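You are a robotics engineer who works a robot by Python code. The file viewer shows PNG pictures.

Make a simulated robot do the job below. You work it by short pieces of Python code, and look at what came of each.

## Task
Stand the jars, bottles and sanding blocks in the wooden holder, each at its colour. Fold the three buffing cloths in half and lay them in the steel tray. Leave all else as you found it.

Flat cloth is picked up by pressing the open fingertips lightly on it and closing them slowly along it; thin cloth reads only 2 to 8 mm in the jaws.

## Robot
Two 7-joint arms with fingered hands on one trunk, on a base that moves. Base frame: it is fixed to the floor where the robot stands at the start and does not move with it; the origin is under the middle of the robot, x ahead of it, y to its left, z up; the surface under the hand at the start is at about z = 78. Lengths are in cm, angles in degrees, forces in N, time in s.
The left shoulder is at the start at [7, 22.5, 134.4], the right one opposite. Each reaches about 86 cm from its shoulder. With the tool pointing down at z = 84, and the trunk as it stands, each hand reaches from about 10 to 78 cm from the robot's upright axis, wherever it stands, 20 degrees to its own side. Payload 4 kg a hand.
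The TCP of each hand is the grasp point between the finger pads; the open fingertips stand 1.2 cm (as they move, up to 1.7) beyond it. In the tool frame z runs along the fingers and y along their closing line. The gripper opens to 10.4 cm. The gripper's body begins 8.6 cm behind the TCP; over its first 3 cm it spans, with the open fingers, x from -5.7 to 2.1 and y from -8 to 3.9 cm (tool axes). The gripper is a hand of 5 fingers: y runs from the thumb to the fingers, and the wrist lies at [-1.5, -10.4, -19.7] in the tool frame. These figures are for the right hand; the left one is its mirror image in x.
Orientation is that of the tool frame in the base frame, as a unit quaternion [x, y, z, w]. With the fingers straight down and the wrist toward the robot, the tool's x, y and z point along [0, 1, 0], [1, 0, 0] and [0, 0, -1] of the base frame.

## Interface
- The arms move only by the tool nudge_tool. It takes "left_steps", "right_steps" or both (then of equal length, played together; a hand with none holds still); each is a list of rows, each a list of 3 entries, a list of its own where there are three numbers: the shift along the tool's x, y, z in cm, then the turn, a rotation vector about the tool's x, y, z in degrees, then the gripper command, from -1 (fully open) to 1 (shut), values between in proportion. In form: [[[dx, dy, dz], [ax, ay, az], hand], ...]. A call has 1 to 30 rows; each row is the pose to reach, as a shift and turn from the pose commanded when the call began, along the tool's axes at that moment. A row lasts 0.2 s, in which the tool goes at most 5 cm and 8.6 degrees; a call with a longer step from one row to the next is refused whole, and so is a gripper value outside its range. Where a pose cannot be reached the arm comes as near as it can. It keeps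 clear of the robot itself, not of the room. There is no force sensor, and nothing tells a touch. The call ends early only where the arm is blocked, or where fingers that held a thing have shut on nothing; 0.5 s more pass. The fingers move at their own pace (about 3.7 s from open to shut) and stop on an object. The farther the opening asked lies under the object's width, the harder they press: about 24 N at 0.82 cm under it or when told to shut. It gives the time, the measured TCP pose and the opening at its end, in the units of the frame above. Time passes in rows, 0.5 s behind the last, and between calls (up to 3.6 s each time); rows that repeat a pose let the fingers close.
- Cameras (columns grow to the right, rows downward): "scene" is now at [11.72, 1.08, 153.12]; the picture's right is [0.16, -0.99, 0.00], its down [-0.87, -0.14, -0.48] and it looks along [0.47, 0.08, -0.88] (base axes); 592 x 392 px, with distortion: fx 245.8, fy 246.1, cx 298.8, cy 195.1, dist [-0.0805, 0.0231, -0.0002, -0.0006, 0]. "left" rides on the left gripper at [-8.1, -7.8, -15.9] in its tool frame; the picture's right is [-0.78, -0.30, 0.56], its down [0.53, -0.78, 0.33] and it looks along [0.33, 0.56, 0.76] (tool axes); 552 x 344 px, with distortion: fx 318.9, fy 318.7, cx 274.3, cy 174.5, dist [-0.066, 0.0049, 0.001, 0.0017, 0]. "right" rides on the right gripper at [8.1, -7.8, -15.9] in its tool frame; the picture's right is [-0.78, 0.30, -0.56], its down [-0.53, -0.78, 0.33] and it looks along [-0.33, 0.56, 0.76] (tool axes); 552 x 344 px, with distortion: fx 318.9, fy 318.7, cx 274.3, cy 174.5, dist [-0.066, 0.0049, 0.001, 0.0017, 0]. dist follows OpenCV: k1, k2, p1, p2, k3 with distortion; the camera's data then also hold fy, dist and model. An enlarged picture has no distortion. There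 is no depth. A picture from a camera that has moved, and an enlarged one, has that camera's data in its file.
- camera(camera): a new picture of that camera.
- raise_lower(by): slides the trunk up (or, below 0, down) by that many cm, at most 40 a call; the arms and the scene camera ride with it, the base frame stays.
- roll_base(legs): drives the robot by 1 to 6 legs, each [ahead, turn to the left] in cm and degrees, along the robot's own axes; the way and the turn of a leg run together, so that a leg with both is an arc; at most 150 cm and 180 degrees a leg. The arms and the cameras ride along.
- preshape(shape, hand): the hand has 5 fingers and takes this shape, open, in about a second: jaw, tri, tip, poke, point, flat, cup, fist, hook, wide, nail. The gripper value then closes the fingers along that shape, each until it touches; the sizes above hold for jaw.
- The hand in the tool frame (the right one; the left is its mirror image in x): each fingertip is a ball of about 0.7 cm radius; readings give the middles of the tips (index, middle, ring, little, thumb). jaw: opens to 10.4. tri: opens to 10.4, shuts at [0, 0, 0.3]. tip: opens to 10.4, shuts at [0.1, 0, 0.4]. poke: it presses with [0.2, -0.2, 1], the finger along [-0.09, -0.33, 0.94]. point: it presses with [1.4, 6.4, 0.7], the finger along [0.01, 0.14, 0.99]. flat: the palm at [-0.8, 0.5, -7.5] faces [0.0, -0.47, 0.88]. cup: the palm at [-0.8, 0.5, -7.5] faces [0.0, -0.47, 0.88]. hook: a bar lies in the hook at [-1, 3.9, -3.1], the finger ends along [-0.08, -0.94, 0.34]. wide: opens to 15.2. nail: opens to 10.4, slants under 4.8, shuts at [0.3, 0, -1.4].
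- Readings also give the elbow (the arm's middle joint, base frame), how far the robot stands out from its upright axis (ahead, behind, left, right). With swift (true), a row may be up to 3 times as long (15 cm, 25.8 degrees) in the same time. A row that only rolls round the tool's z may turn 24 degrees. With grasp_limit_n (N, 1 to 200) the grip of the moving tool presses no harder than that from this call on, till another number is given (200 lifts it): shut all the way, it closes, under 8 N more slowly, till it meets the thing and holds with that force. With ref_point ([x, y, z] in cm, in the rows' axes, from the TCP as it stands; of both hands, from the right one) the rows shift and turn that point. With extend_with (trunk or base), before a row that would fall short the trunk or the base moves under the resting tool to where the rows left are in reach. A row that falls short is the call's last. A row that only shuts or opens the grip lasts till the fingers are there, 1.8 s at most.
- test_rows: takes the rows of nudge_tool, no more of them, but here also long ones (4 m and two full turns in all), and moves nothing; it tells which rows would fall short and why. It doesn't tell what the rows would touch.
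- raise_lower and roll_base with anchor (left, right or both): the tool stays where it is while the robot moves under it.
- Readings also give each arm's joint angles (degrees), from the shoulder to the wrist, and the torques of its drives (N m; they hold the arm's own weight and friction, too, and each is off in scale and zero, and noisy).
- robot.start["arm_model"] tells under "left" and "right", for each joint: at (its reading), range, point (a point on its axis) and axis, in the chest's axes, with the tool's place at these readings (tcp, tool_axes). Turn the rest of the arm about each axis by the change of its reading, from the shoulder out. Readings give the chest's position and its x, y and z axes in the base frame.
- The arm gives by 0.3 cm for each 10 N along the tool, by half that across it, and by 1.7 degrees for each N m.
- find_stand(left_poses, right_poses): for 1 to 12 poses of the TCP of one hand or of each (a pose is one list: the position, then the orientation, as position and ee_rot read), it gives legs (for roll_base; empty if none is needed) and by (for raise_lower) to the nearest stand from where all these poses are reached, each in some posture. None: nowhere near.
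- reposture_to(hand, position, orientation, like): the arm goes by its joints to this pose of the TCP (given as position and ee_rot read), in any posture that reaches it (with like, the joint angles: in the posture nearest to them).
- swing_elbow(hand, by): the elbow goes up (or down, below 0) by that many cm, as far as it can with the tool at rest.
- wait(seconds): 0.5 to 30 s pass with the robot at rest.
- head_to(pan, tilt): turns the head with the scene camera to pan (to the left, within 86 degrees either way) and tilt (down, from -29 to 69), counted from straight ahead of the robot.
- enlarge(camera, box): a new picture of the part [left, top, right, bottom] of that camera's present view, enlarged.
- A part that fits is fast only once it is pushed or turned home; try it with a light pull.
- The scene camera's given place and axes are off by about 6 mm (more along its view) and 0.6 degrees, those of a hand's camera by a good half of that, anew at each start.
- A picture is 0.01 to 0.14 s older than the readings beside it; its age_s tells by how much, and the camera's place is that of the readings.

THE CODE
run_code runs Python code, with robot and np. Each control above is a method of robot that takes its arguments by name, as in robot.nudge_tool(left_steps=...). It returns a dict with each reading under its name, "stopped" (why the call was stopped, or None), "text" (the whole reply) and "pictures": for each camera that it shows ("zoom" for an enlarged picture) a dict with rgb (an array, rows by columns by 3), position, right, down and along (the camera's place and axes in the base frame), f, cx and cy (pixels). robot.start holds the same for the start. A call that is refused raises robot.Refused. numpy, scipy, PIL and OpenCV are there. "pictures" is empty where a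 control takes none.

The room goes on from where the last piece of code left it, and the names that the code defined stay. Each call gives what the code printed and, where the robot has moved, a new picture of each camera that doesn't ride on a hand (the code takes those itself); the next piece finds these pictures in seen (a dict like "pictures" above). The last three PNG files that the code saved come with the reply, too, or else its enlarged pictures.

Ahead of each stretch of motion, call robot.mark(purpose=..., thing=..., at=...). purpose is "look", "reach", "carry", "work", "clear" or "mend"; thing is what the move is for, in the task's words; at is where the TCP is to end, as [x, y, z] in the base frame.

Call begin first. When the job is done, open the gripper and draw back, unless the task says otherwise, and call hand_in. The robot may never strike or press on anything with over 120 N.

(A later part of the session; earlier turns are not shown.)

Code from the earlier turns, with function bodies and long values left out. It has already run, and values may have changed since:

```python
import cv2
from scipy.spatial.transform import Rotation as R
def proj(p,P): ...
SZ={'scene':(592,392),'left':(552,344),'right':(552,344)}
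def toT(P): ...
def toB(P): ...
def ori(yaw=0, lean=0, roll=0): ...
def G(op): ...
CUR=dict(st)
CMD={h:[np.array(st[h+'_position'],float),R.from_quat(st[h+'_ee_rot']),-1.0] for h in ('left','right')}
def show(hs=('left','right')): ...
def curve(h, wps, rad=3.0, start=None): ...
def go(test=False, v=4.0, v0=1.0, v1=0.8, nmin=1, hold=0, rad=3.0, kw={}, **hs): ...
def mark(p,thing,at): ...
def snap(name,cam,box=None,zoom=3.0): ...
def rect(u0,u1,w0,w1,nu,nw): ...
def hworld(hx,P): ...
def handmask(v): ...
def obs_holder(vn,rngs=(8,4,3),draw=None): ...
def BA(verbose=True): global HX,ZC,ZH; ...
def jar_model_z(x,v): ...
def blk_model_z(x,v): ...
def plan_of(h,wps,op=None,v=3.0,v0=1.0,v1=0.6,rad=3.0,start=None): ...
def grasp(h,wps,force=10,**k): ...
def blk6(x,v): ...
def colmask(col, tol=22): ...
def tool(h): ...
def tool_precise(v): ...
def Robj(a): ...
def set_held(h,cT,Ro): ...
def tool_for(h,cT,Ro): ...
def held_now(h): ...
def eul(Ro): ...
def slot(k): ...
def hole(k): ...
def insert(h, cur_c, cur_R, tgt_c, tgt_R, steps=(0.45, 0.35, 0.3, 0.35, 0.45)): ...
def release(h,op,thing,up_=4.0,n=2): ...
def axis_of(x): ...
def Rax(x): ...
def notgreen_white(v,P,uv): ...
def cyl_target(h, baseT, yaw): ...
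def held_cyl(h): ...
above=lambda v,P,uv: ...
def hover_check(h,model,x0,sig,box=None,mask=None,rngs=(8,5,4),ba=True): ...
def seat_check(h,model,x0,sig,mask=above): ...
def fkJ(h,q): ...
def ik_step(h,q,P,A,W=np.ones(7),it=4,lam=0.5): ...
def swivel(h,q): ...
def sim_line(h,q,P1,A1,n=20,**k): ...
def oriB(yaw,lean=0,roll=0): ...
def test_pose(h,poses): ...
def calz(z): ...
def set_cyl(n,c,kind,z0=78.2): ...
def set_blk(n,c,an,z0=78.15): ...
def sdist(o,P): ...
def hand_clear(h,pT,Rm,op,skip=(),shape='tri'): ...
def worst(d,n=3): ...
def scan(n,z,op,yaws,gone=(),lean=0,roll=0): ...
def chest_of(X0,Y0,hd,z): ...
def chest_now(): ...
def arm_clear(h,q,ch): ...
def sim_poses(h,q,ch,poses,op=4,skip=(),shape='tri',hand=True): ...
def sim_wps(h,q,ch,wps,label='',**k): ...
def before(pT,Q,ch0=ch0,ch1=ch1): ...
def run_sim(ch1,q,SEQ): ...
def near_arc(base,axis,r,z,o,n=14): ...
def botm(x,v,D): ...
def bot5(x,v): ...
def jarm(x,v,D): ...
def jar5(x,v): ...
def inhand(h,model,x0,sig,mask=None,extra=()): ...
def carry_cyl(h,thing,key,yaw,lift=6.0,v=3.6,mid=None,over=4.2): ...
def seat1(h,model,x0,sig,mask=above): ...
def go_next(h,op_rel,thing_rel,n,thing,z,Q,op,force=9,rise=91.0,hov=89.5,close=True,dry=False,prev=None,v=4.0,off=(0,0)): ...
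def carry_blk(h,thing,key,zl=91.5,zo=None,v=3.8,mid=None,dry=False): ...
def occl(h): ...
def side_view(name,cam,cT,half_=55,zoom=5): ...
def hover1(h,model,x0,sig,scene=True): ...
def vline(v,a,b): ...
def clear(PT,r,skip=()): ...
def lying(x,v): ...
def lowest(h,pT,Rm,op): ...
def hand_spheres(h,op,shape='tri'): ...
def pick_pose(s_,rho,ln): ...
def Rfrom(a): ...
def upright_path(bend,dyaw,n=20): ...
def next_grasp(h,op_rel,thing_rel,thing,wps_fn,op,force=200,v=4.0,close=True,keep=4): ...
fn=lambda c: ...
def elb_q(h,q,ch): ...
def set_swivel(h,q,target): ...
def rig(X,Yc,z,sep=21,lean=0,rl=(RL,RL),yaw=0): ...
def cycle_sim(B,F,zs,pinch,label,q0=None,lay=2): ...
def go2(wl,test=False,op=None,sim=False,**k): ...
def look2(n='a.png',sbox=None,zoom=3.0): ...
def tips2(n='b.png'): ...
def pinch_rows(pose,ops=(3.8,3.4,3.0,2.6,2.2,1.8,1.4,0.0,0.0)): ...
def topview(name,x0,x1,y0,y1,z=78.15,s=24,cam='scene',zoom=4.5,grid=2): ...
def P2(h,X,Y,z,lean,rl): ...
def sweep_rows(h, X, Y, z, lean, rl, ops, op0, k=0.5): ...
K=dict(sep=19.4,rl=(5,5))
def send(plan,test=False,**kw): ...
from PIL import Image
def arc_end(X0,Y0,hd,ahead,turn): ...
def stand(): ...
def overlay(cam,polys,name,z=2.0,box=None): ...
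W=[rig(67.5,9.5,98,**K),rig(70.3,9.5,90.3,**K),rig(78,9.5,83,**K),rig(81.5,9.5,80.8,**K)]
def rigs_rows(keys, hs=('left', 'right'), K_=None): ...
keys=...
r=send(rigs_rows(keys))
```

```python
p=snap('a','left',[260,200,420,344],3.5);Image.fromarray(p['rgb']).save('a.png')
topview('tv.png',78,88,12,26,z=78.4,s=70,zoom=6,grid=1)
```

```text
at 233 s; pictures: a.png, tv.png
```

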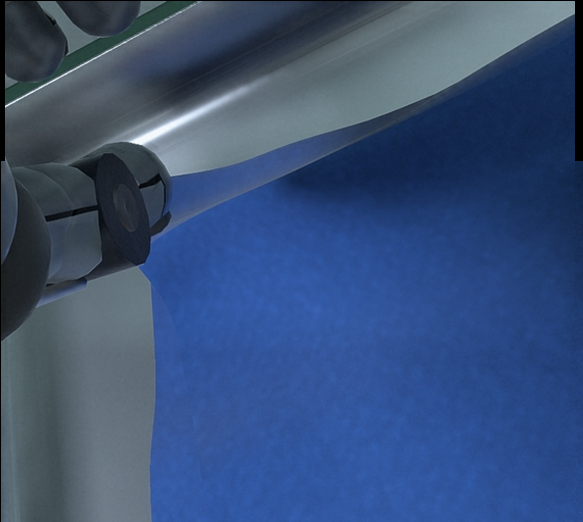

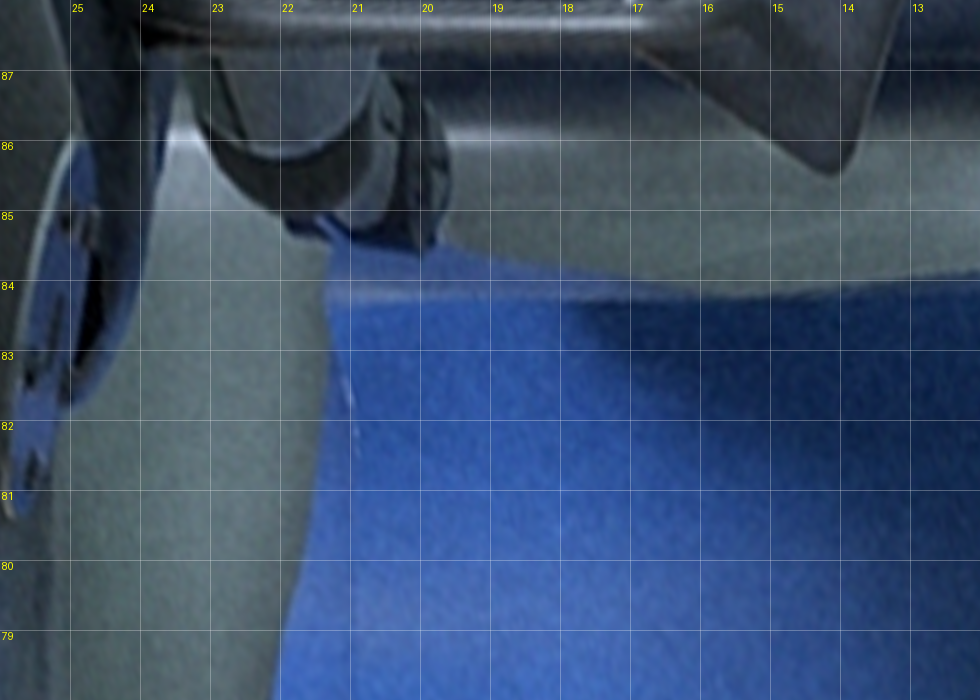

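```python
print(CUR['left_fingertips'],CUR['right_fingertips'])
def thumb_pose(h,X,Y,zb,lean,rl,op,yaw=0):
    Q=ori(yaw,lean,-rl if h=='left' else rl);t=np.array([0,-(op/2+0.72),0.22])
    return np.array([X,Y,zb+0.7])-toT(Q.apply(t)),Q
for X,Y in ((79.6,19.3),(81.8,20.2)):
    p,Q=thumb_pose('left',X,Y,78.35,17,5,1.3)
    Sx=hand_spheres('left',1.3,'tri');Pz=toT(Q.apply(Sx[:,:3]))+p
    print(p.round(2),worst(hand_clear('left',p,Q,1.3,(),'tri'),3),np.sort(Pz[:,2]-Sx[:,3])[:5].round(2))
```

```text
[[-0.87, 1.56, 0.43], [0.91, 1.56, 0.39], [2.54, -0.65, -5.49], [3.66, -0.89, -6.08], [-0.02, -1.73, 0.36]] [[0.76, 1.55, 0.36], [-0.85, 1.54, 0.42], [-2.53, -0.73, -5.44], [-3.66, -0.78, -6.2], [0.01, -1.74, 0.31]]
[80.85 19.35 79.66] tray 2.1 jar_green 7.4 jar_red 7.4 [78.23 78.8  78.94 79.1  79.36]
[83.05 20.25 79.66] tray 0.9 bwall 6.9 jar_red 8.4 [78.23 78.8  78.94 79.1  79.36]
at 233 s; pictures: none, as the robot has not moved
```

```python
Q17=ori(0,17,-5)
mark('work','blue buffing cloth',[83.0,20.2,79.75])
r=go(left=[(np.array([80.85,19.35,82]),Q17),(np.array([80.85,19.35,79.75]),Q17)],left_op=1.3,v=1.5,v0=0.8,v1=0.3);show()
print(CUR['left_fingertips'],CUR['left_joint torques'])
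p=snap('a','left',[220,150,400,344],3);Image.fromarray(p['rgb']).save('a.png')
topview('tv.png',64,92,-10,29,z=78.4,s=28)
```

```text
left T [80.8  19.26 80.09] yaw/lean/roll [-0.1  17.13 -5.09] err [-0.05 -0.09  0.34] open 1.27 elbowT [35.13 30.38 97.7 ] q [31.9, 11.7, -25.0, 63.5, 4.8, -37.3, 28.1]
right T [82.07 -0.28 84.6 ] yaw/lean/roll [-0.24 20.03  5.4 ] err [-0.13 -0.08  0.1 ] open 1.73 elbowT [ 41.47 -22.31 103.3 ] q [48.8, 6.0, -59.4, 57.2, -3.5, -45.2, 66.1]
t 234.6 chest [  9.13   2.24 124.3 ] stopped None
[[-0.93, 1.45, 0.43], [0.89, 1.39, 0.34], [2.54, -0.65, -5.49], [3.69, -0.81, -6.08], [-0.07, -1.3, 0.35]] [14.35, 1.55, 3.2, 6.0, -0.13, 0.43, -0.25]
at 235 s; pictures: scene, a.png, tv.png
```

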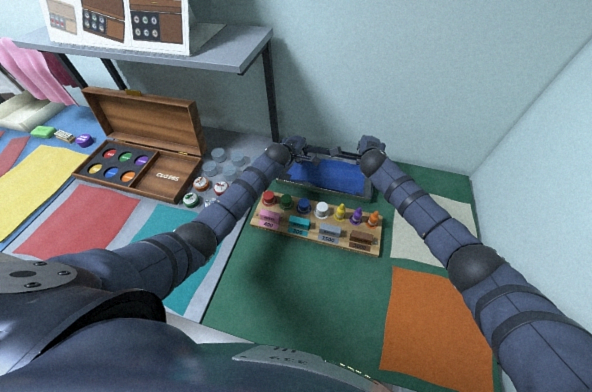

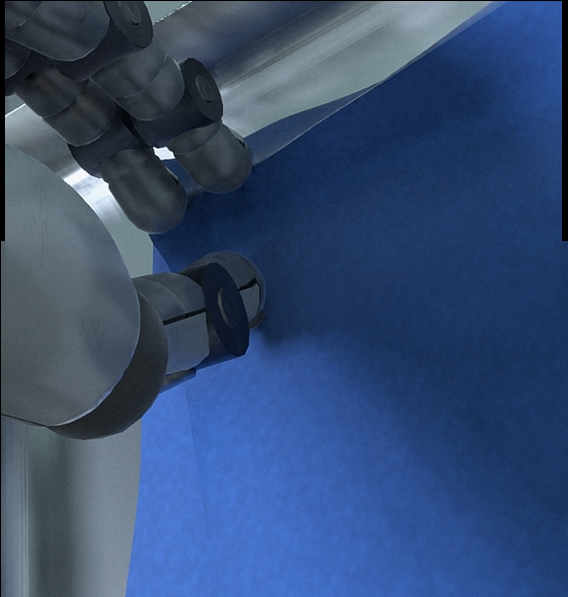

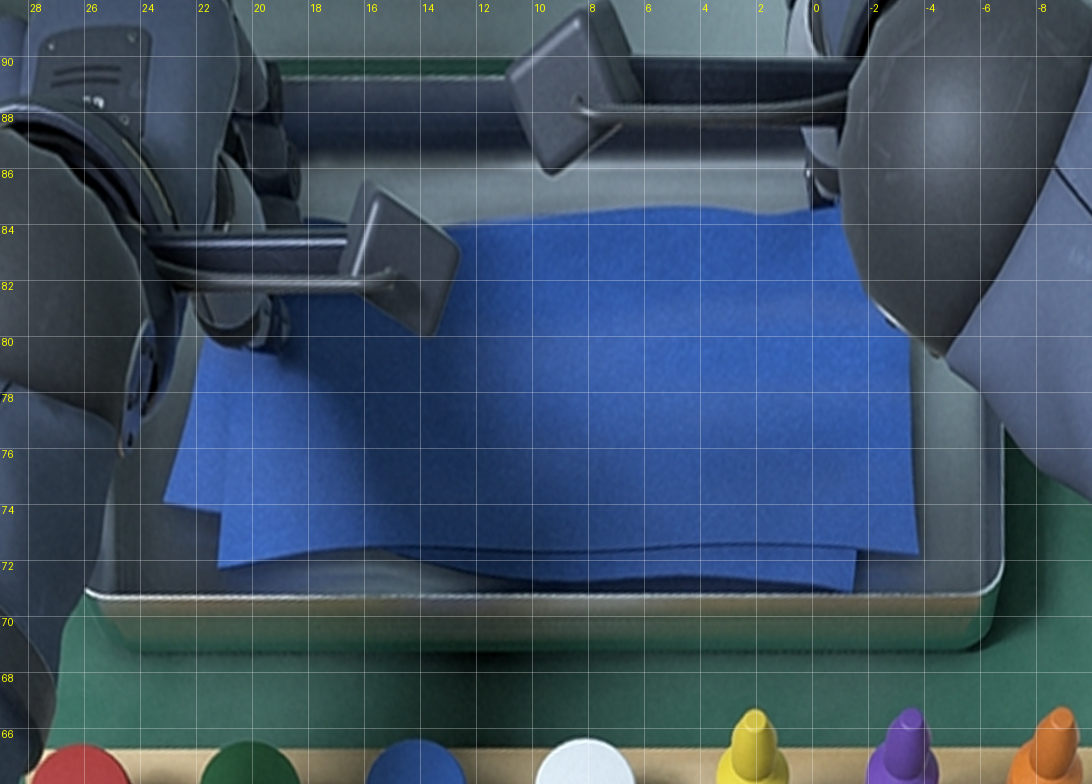

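```python
ps=[(toB([80.85+dx,19.35+0.4*dx,z]),Q17) for dx,z in ((0.0,79.93),(0.2,79.97),(0.45,79.97),(0.7,79.97),(0.95,79.97))]
r=send({'left':(ps,[G(1.3)]*5)});show()
print(CUR['left_fingertips'],CUR['left_joint torques'])
p=snap('a','left',[220,150,400,344],3);Image.fromarray(p['rgb']).save('a.png')
topview('tv.png',64,92,-10,29,z=78.4,s=28)
```

```text
left T [81.7  19.63 80.2 ] yaw/lean/roll [-0.1  17.13 -5.09] err [-0.1  -0.1   0.23] open 1.32 elbowT [36.03 30.32 98.3 ] q [33.7, 11.6, -25.2, 60.8, 6.1, -36.4, 27.1]
right T [82.07 -0.3  84.6 ] yaw/lean/roll [-0.24 20.03  5.4 ] err [-0.13 -0.1   0.1 ] open 1.73 elbowT [ 41.47 -22.31 103.3 ] q [48.8, 6.0, -59.4, 57.2, -3.4, -45.2, 66.1]
t 235.9 chest [  9.14   2.22 124.29] stopped None
[[-0.93, 1.45, 0.43], [0.89, 1.39, 0.34], [2.54, -0.65, -5.49], [3.69, -0.81, -6.08], [-0.01, -1.53, 0.33]] [15.66, 2.28, 3.31, 6.02, -0.19, 0.64, -0.28]
at 236 s; pictures: scene, a.png, tv.png
```

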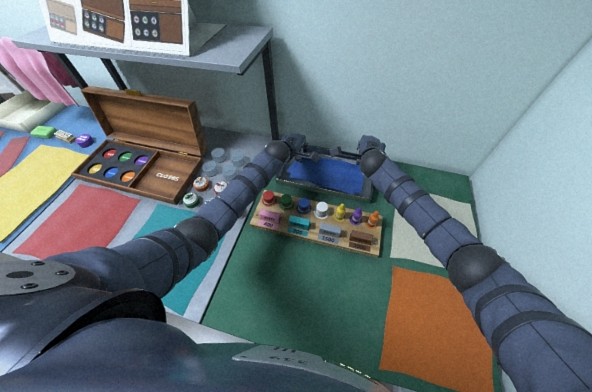

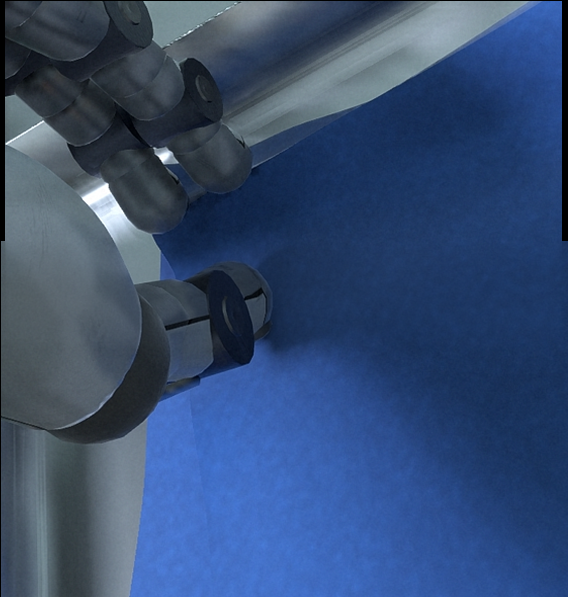

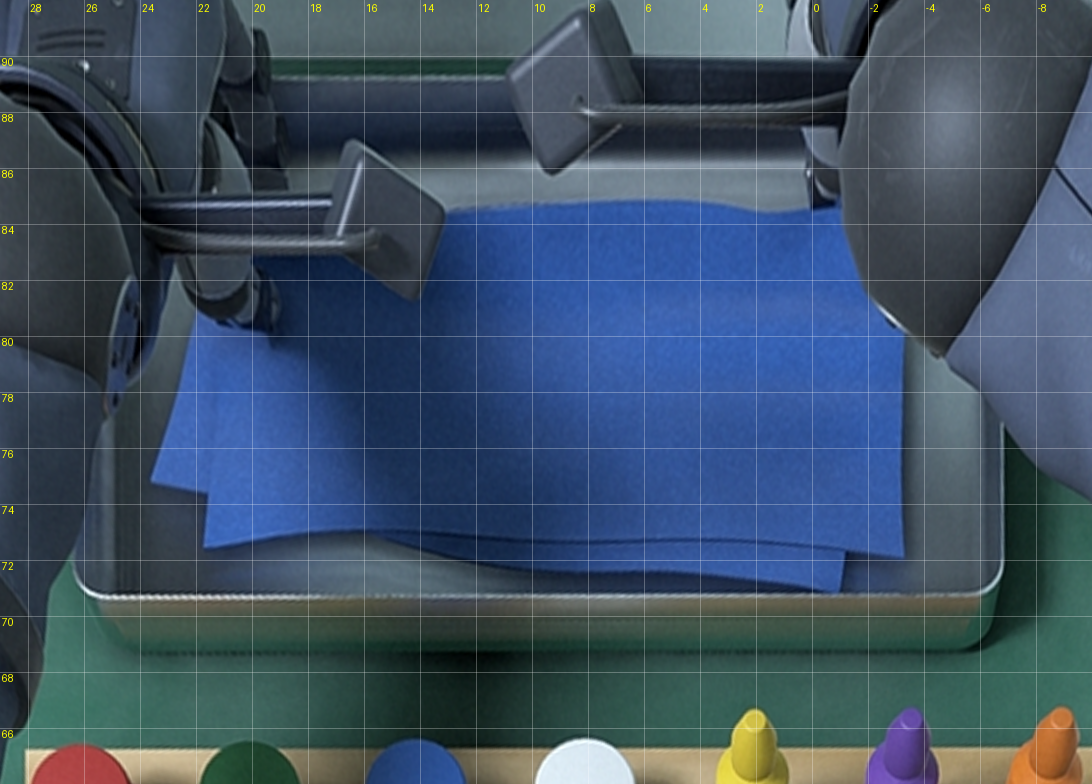

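```python
topview('tv.png',68,78,-6,26,z=78.6,s=42,zoom=6,grid=1)
for op in (4,6,8):
    for lean in (6,9):
        out=[]
        for h,X,Y in (('left',72.8,20.8),('right',71.2,0.2)):
            p,Q=thumb_pose(h,X,Y,78.55,lean,4,op);out.append(worst(hand_clear(h,p,Q,op,(),'tri'),2))
        print(op,lean,out)
```

```text
4 6 ['tray 1.5 holder 6.2', 'tray 0.1 bot_purple 3.9']
4 9 ['tray 1.3 holder 5.9', 'tray 0.0 bot_purple 3.2']
6 6 ['tray 2.0 holder 6.7', 'tray 0.4 bot_purple 4.6']
6 9 ['tray 1.8 holder 6.5', 'tray 0.3 bot_purple 4.0']
8 6 ['tray 2.3 holder 7.1', 'tray 0.7 bot_purple 5.4']
8 9 ['tray 2.2 holder 7.0', 'tray 0.6 bot_purple 4.8']
at 236 s; pictures: tv.png
```

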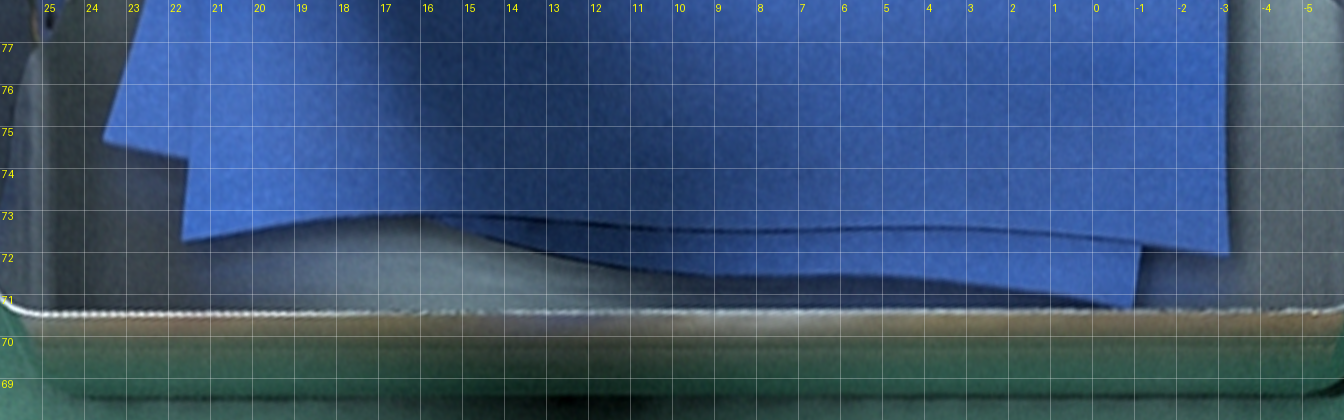

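```python
TL=(72.85,21.0);BR=(71.3,-0.2)
pl,Ql=thumb_pose('left',*TL,79.8,7,4,8);pr,Qr=thumb_pose('right',*BR,79.8,7,4,8)
print(pl,pr)
wl=[(toT(CMD['left'][0])+[-0.2,0,2.2],Q17,1.0),(pl+[0,0,2.0],Ql,1.5),(pl,Ql)];wr=[(pr+[0.3,0,2.0],Qr,1.5),(pr,Qr)]
for h,w in (('left',wl),('right',wr)): sim_wps(h,np.array(CUR[h+'_joint angles']),chest_now(),w,h,op=8 if h=='right' else 3)
n=13;plan={}
for h,w in (('left',wl),('right',wr)):
    at,L=curve(h,w);u=np.linspace(0,1,n+1)[1:];u=0.5*u+0.5*(1-(1-u)**2)
    plan[h]=([at(x) for x in u],[G(1.3) if (h=='left' and i<1) else G(8) for i in range(n)])
r=send(plan,test=True)
mark('work','blue buffing cloth',pl)
if 'every row is in reach' in r['text']:
    r=send(plan);show();print(CUR['left_fingertips'],CUR['right_fingertips'])
    look2('l2.png');topview('tv.png',64,92,-10,29,z=78.6,s=28)
```

```text
[77.51 21.06 81.29] [75.96 -0.26 81.29]
left           elbow [35. 33. 98.] sw 30 reach 57.2 err 0.0 q [ 32.  16. -26.  71.  14. -53.  24.] | arm:jar_red 8.1 arm:jar_green 8.4 | tray 1.7 bwall 7.8
right          elbow [ 40. -24. 102.] sw 50 reach 58.1 err 0.0 q [ 46.   9. -60.  65.  10. -56.  58.] | arm:bot_purple 7.9 arm:bot_orange 8.2 | tray 1.1 bwall 5.4
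13 rows: ['every row is in reach']
left T [77.46 20.97 81.31] yaw/lean/roll [ 0.04  7.36 -4.17] err [-0.05 -0.09  0.02] open 8.15 elbowT [34.84 32.67 98.1 ] q [31.8, 15.9, -25.3, 71.6, 13.7, -52.7, 23.5]
right T [75.87 -0.32 81.31] yaw/lean/roll [-0.08  7.06  4.26] err [-0.09 -0.06  0.02] open 8.29 elbowT [ 40.42 -24.15 102.4 ] q [46.5, 9.4, -60.9, 65.6, 10.0, -56.0, 58.5]
t 239.0 chest [  9.19   2.24 124.35] stopped None
[[-0.9, 4.59, 0.41], [0.93, 4.71, 0.33], [2.54, -0.65, -5.49], [3.69, -0.81, -6.08], [0.01, -4.81, 0.26]] [[0.85, 4.72, 0.47], [-0.96, 4.7, 0.4], [-2.53, -0.73, -5.44], [-3.66, -0.78, -6.2], [0.12, -4.81, 0.35]]
at 239 s; pictures: scene, l2.png, tv.png
```

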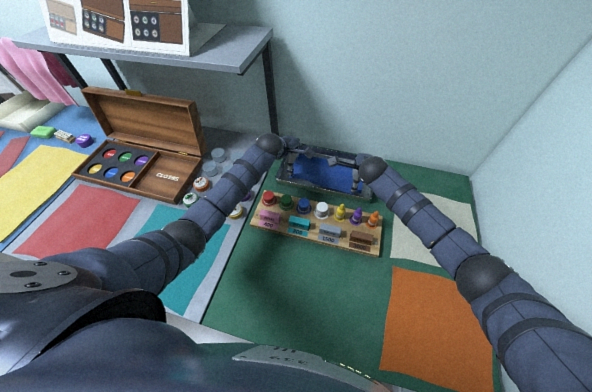

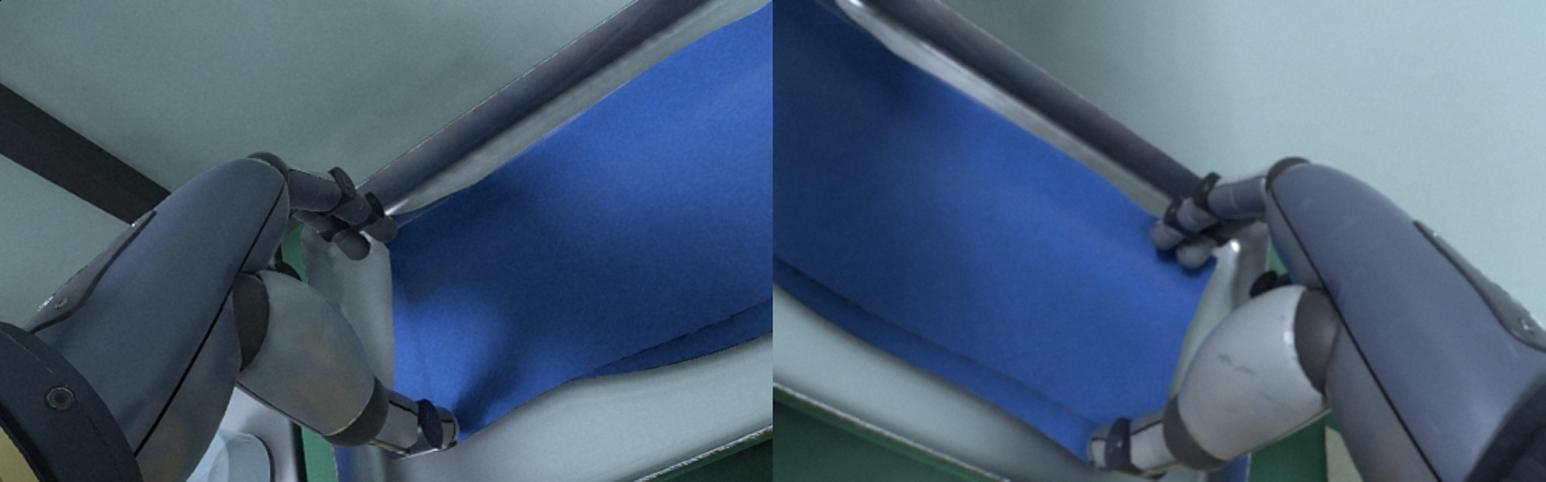

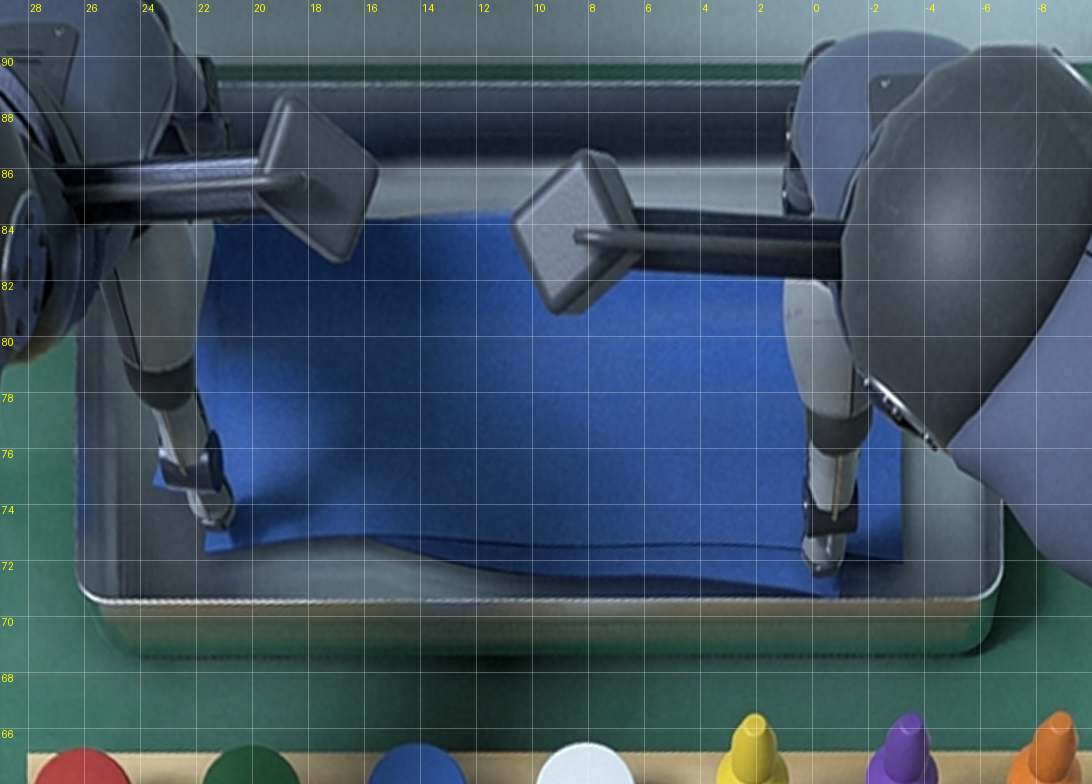

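```python
def tipsT(h,idx=(0,1,4)):
    Q=R.from_quat(CUR[h+'_ee_rot']);return toT(Q.apply(np.array(CUR[h+'_fingertips'])[list(idx)])+np.array(CUR[h+'_position']))
def markview(cam,pts,c,half=16,zoom=6,rad=None,sc=3):
    p0=robot.camera(camera=cam)['pictures'][cam];u=proj(p0,toB(c));W,H=SZ[cam]
    b=[np.clip(u[0]-half,0,W),np.clip(u[1]-half,0,H),np.clip(u[0]+half,0,W),np.clip(u[1]+half,0,H)]
    p=snap('mv',cam,b,zoom);u=proj(p,toB(c));hw=int(half*zoom)
    M=np.array([[sc,0,sc*(hw-u[0])],[0,sc,sc*(hw-u[1])]],float);im=cv2.warpAffine(p['rgb'],M,(2*hw*sc,2*hw*sc),flags=cv2.INTER_CUBIC)
    for k,P in enumerate(pts):
        v=M@np.r_[proj(p,toB(P)),1];rr=(rad[k] if rad else 0)*p['f']*sc/np.linalg.norm(toB(P)-p['position'])
        cv2.circle(im,(int(v[0]),int(v[1])),max(2,int(rr)),(255,255,0) if rr else (255,0,0),1 if rr else -1)
    return im
ims=[]
for h in ('left','right'):
    t=tipsT(h)[2];print(h,t.round(2));ims.append(markview('scene',[t,[t[0],t[1],78.6]],t,rad=[0.7,0]))
Image.fromarray(np.hstack(ims)).save('a.png')
ims=[]
for h in ('left','right'):
    t=tipsT(h)[2];ims.append(markview(h,[t,[t[0],t[1],78.6]],t,half=60,zoom=4,sc=1,rad=[0.7,0]))
Image.fromarray(np.hstack(ims)).save('b.png')
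```

```text
left [72.72 20.91 80.44]
right [71.14 -0.12 80.38]
at 239 s; pictures: a.png, b.png
```

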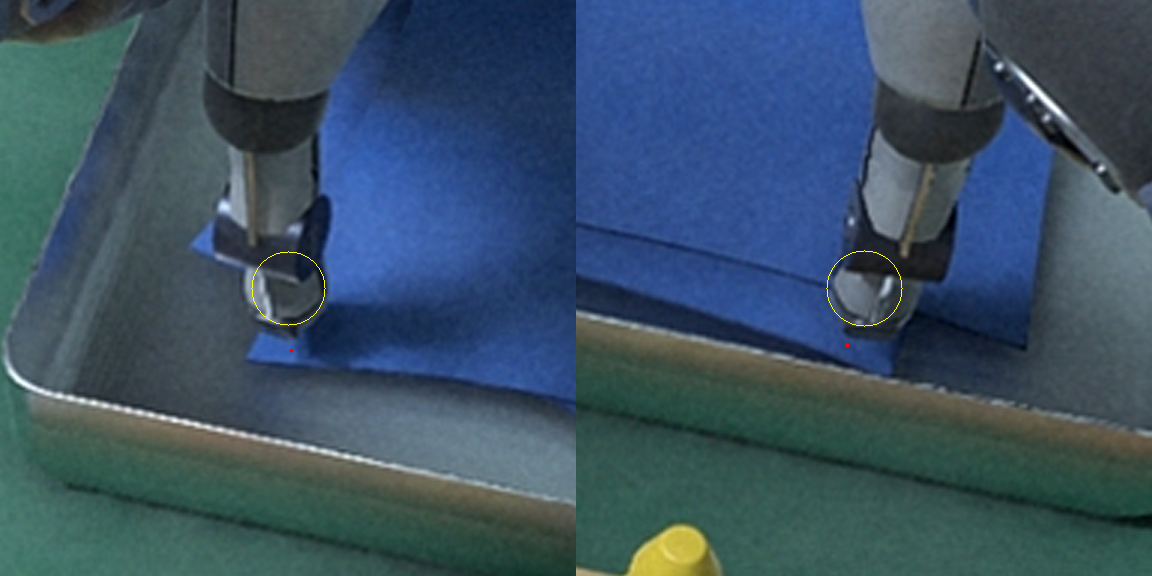

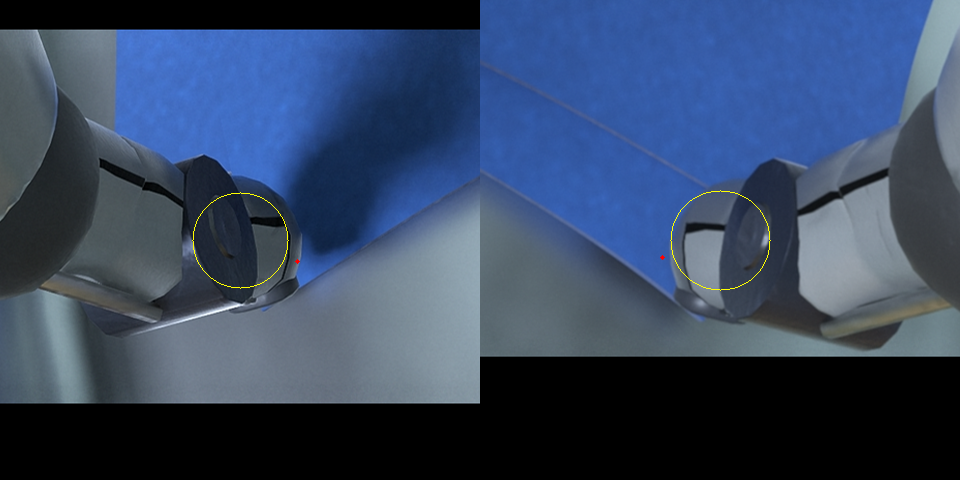

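```python
pl2=pl+[0.25,0.05,-1.27];pr2=pr+[0.22,0,-1.22]
r=go(left=[(pl2,Ql)],right=[(pr2,Qr)],v=0.6,v0=0.6,v1=0.3);show()
print(tipsT('left')[2].round(2),tipsT('right')[2].round(2),CUR['left_fingertips'][4],CUR['right_fingertips'][4])
topview('tv.png',68,80,-6,26,z=78.6,s=42,zoom=6,grid=1)
```

```text
left T [77.68 21.02 80.22] yaw/lean/roll [ 0.04  7.2  -4.16] err [-0.08 -0.09  0.2 ] open 8.18 elbowT [35.   32.44 98.1 ] q [32.0, 15.3, -25.4, 69.0, 13.6, -50.7, 23.2]
right T [76.03 -0.3  80.23] yaw/lean/roll [-0.08  7.06  4.26] err [-0.14 -0.04  0.16] open 8.13 elbowT [ 40.29 -23.73 102.3 ] q [46.1, 8.5, -61.0, 63.1, 9.3, -54.0, 58.6]
t 240.0 chest [  9.16   2.24 124.35] stopped None
[72.94 20.96 79.36] [71.3 -0.1 79.3] [0.01, -4.81, 0.26] [0.12, -4.81, 0.35]
at 240 s; pictures: scene, tv.png
```

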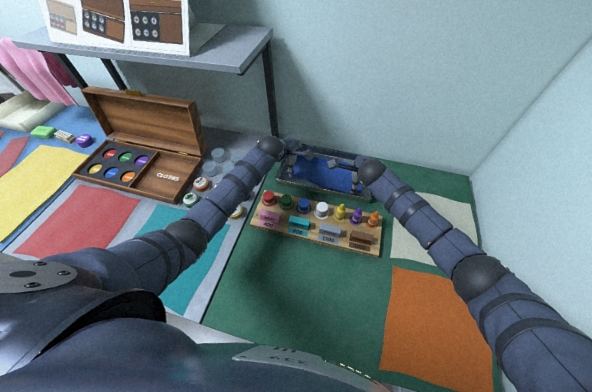

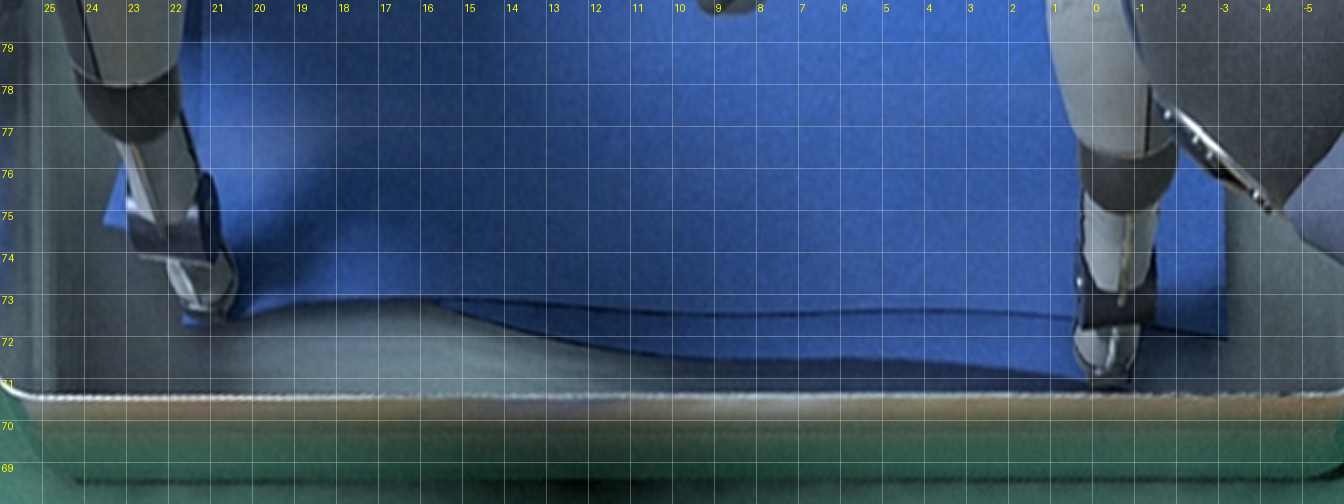

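```python
pl3=pl2+[0.1,0.6,0.03];pr3=pr2+[0.05,-1.2,0.02]
r=go(left=[(pl3,Ql)],right=[(pr3,Qr)],v=0.3,v0=0.3,v1=0.3);show()
topview('tv.png',66,88,-6,26,z=78.6,s=36,zoom=6,grid=1);look2('l2.png')
```

```text
left T [77.76 21.63 80.2 ] yaw/lean/roll [ 0.05  7.03 -4.15] err [-0.1  -0.07  0.15] open 8.13 elbowT [35.05 32.74 98.3 ] q [32.2, 15.9, -25.2, 68.6, 14.5, -50.5, 22.5]
right T [76.11 -1.52 80.19] yaw/lean/roll [-0.08  7.06  4.26] err [-0.12 -0.06  0.1 ] open 7.8 elbowT [ 40.13 -24.61 102.2 ] q [45.8, 10.1, -60.5, 64.2, 10.0, -53.6, 57.9]
t 242.2 chest [  9.16   2.22 124.35] stopped None
at 242 s; pictures: scene, tv.png, l2.png
```

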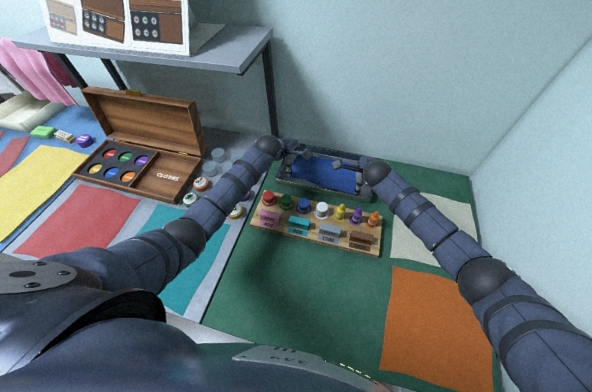

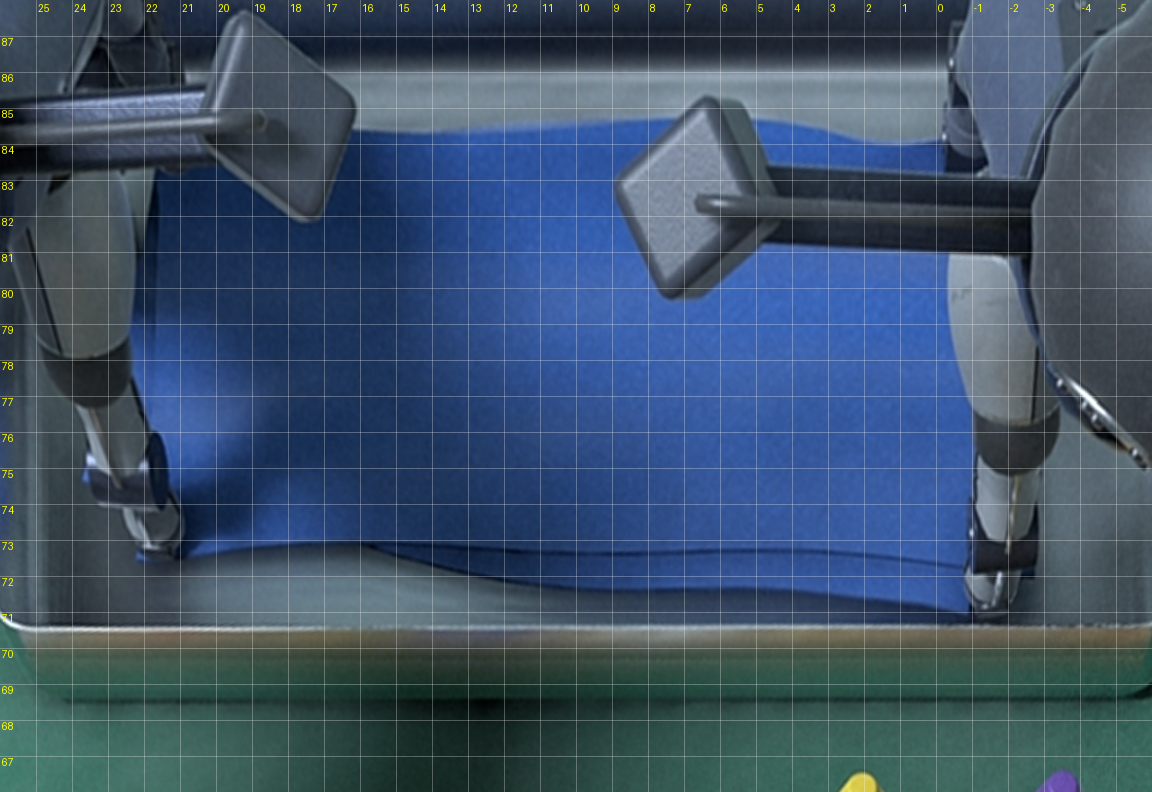

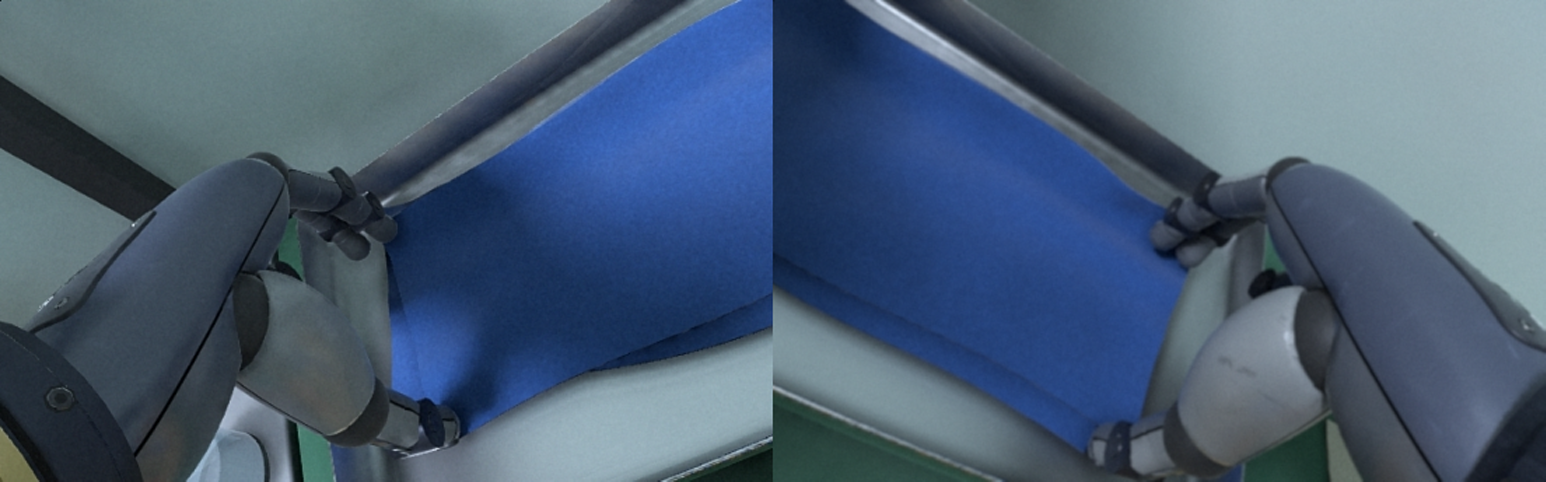

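```python
pr4=pr2+[0.55,0.45,0.02]
ps=[(toB(pr3+[0,0,0.8]),Qr),(toB((pr3+pr4)/2+[0,0,1.0]),Qr),(toB(pr4+[0,0,0.7]),Qr),(toB(pr4+[0,0,0.25]),Qr),(toB(pr4),Qr)]
r=send({'right':(ps,[G(8)]*5)});show();print(tipsT('right')[2].round(2))
t=tipsT('right')[2]
Image.fromarray(np.hstack([markview('scene',[t,[t[0],t[1],78.6]],t,rad=[0.7,0],half=16,zoom=6,sc=3),markview('right',[t,[t[0],t[1],78.6]],t,half=72,zoom=4,sc=1,rad=[0.7,0])])).save('a.png')
topview('tv.png',68,80,-6,26,z=78.6,s=42,zoom=6,grid=1)
```

```text
left T [77.74 21.64 80.17] yaw/lean/roll [-0.11  7.04 -4.14] err [-0.11 -0.06  0.12] open 7.91 elbowT [35.05 32.74 98.3 ] q [32.2, 15.8, -25.3, 68.6, 14.5, -50.5, 22.4]
right T [76.66  0.21 80.21] yaw/lean/roll [-0.08  7.06  4.26] err [-0.07  0.02  0.12] open 7.8 elbowT [ 40.67 -22.78 102.5 ] q [46.7, 6.9, -60.5, 60.5, 9.2, -53.1, 57.9]
t 243.7 chest [  9.16   2.25 124.35] stopped None
[71.93  0.41 79.28]
at 244 s; pictures: scene, a.png, tv.png
```

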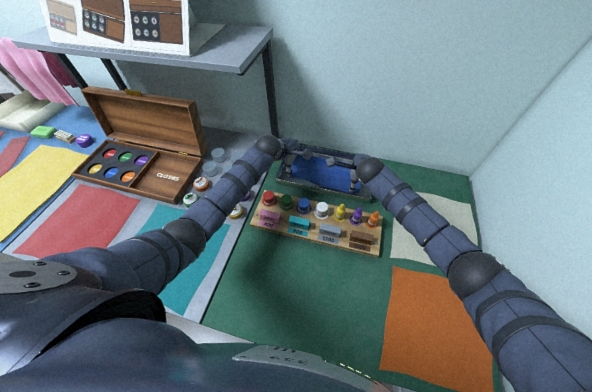

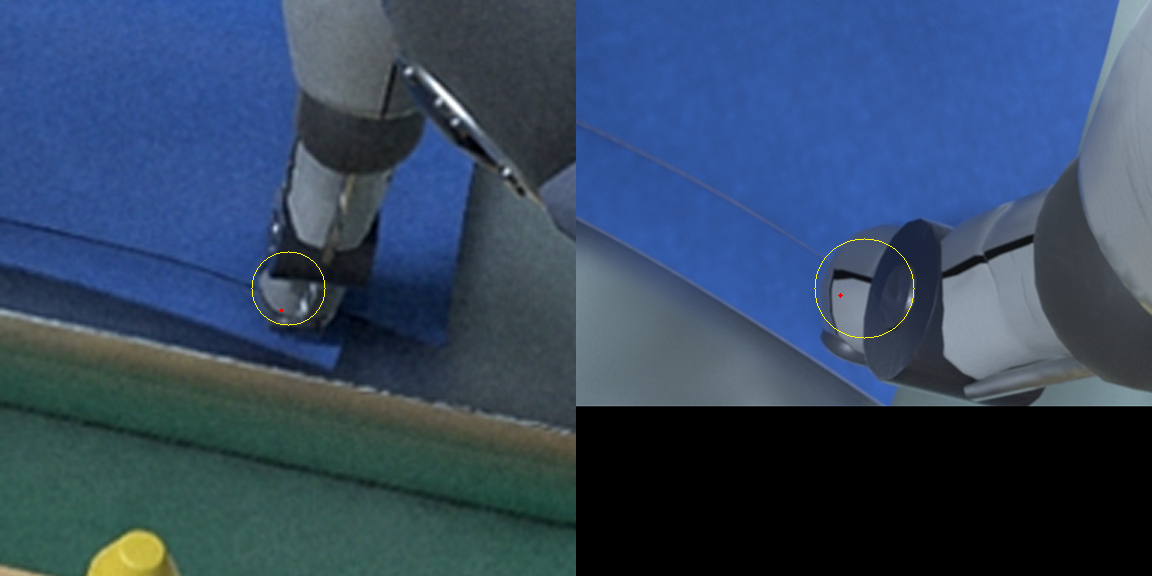

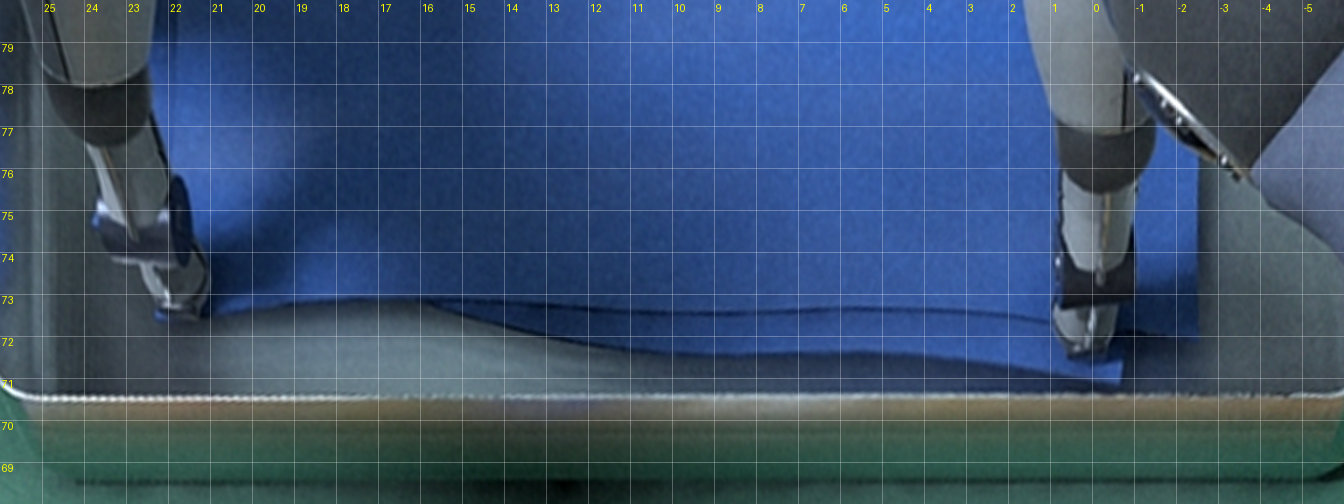

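```python
pl5=pl3+[0.05,0.5,-0.03];pr5=pr4+[-0.05,-0.8,-0.04]
r=go(left=[(pl5,Ql)],right=[(pr5,Qr)],v=0.25,v0=0.25,v1=0.25);show()
topview('tv.png',66,88,-6,26,z=78.6,s=36,zoom=6,grid=1)
```

```text
left T [77.83 22.06 80.19] yaw/lean/roll [ 0.05  6.86 -4.29] err [-0.08 -0.15  0.17] open 8.15 elbowT [35.09 32.93 98.3 ] q [32.3, 16.2, -25.1, 68.3, 15.2, -50.4, 22.0]
right T [76.52 -0.69 80.15] yaw/lean/roll [-0.09  6.9   4.27] err [-0.16 -0.08  0.1 ] open 7.83 elbowT [ 40.43 -23.55 102.3 ] q [46.3, 8.2, -60.1, 61.7, 9.7, -53.2, 57.5]
t 244.9 chest [  9.14   2.22 124.35] stopped None
at 245 s; pictures: scene, tv.png
```

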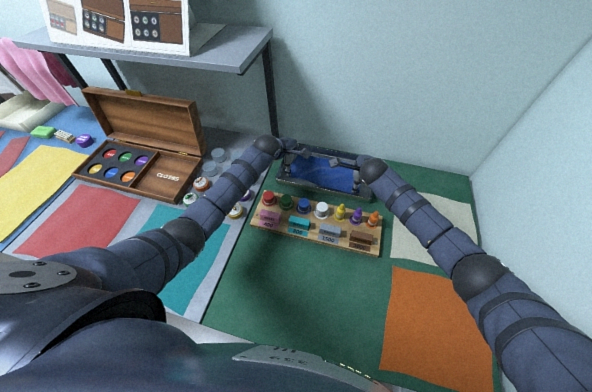

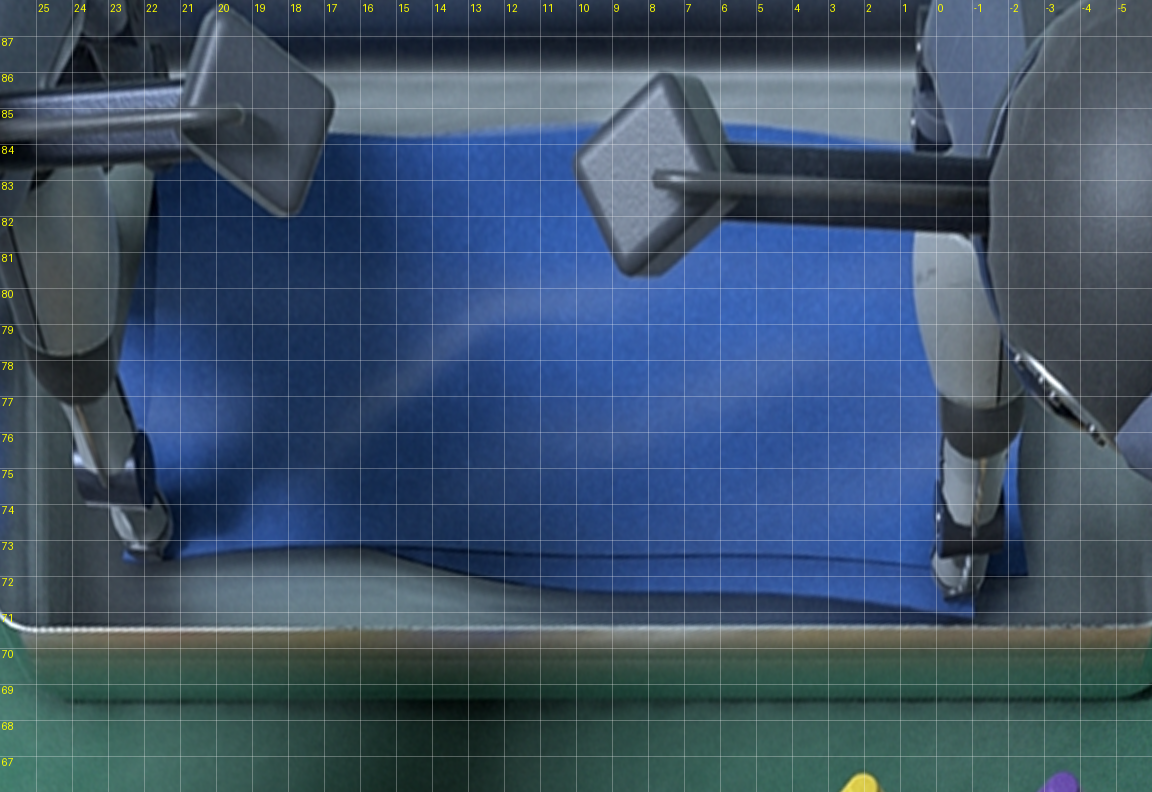

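```python
def hh_clear(pl,Ql,pr,Qr,op):
    A=hand_spheres('left',op);B=hand_spheres('right',op)
    a=toT(Ql.apply(A[:,:3]))+pl;b=toT(Qr.apply(B[:,:3]))+pr
    return (np.linalg.norm(a[:,None]-b[None],axis=2)-A[:,3][:,None]-B[:,3][None]).min()
g=rig(50,0,90,**K);print('blue rig',hh_clear(*g['left'],*g['right'],3))
def search(X,YL,YR,label):
    res=[]
    for il in (1.8,2.2,2.6):
      for ir in (2.0,2.5,3.0,3.5):
        for rl in range(4,26,2):
          for rr in range(-14,1,2):
            for yl in (0,-5):
              pl,Ql=np.array([X,YL-il,79.3]),ori(yl,0,-rl);pr,Qr=np.array([X,YR+ir,79.3]),ori(0,0,rr)
              dl=hand_clear('left',pl,Ql,3);dr=hand_clear('right',pr,Qr,3);dl.pop('table',0);dr.pop('table',0)
              c=hh_clear(pl,Ql,pr,Qr,3);res.append((min(min(dl.values()),min(dr.values()),c+0.5),il,ir,rl,rr,yl,round(c,1),worst(dl,2),worst(dr,1)))
    res.sort(key=lambda r:-r[0]);print(label)
    for r_ in res[:6]: print('  ',r_)
search(65.3,-14.1,-39.05,'white')
search(37.3,-14.0,-39.6,'orange')
```

```text
blue rig -0.5712535537576491
white
   (np.float64(1.6230421946911462), 1.8, 2.5, 14, -8, -5, np.float64(1.2), 'bot_orange 1.8 holder 2.4', 'rwall 1.6')
   (np.float64(1.5820488960116588), 2.2, 2.0, 16, -14, -5, np.float64(1.2), 'bot_orange 1.6 holder 2.3', 'rwall 1.9')
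   (np.float64(1.5820488960116588), 2.2, 2.0, 16, -12, -5, np.float64(1.3), 'bot_orange 1.6 holder 2.3', 'rwall 1.7')
   (np.float64(1.5820488960116588), 2.2, 2.5, 16, -10, -5, np.float64(1.1), 'bot_orange 1.6 holder 2.3', 'rwall 1.9')
   (np.float64(1.5820488960116588), 2.2, 2.5, 16, -8, -5, np.float64(1.4), 'bot_orange 1.6 holder 2.3', 'rwall 1.6')
   (np.float64(1.5820488960116588), 2.2, 3.0, 16, -6, -5, np.float64(1.3), 'bot_orange 1.6 holder 2.3', 'rwall 1.8')
orange
   (np.float64(2.8117908589592515), 1.8, 3.5, 22, -14, -5, np.float64(2.6), 'holder 10.2 blk_brown 12.8', 'rwall 2.8')
   (np.float64(2.8117908589592515), 1.8, 3.5, 24, -14, 0, np.float64(2.5), 'holder 10.2 blk_brown 13.1', 'rwall 2.8')
   (np.float64(2.8117908589592515), 1.8, 3.5, 24, -14, -5, np.float64(3.1), 'holder 10.2 blk_brown 12.7', 'rwall 2.8')
   (np.float64(2.8117908589592515), 2.2, 3.5, 24, -14, -5, np.float64(2.8), 'holder 10.3 blk_brown 12.7', 'rwall 2.8')
   (np.float64(2.8117908589592515), 2.6, 3.5, 24, -14, -5, np.float64(2.5), 'holder 10.4 blk_brown 12.8', 'rwall 2.8')
   (np.float64(2.7222597484110946), 2.2, 3.5, 22, -14, -5, np.float64(2.2), 'holder 10.4 blk_brown 12.8', 'rwall 2.8')
at 245 s; pictures: none, as the robot has not moved
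```

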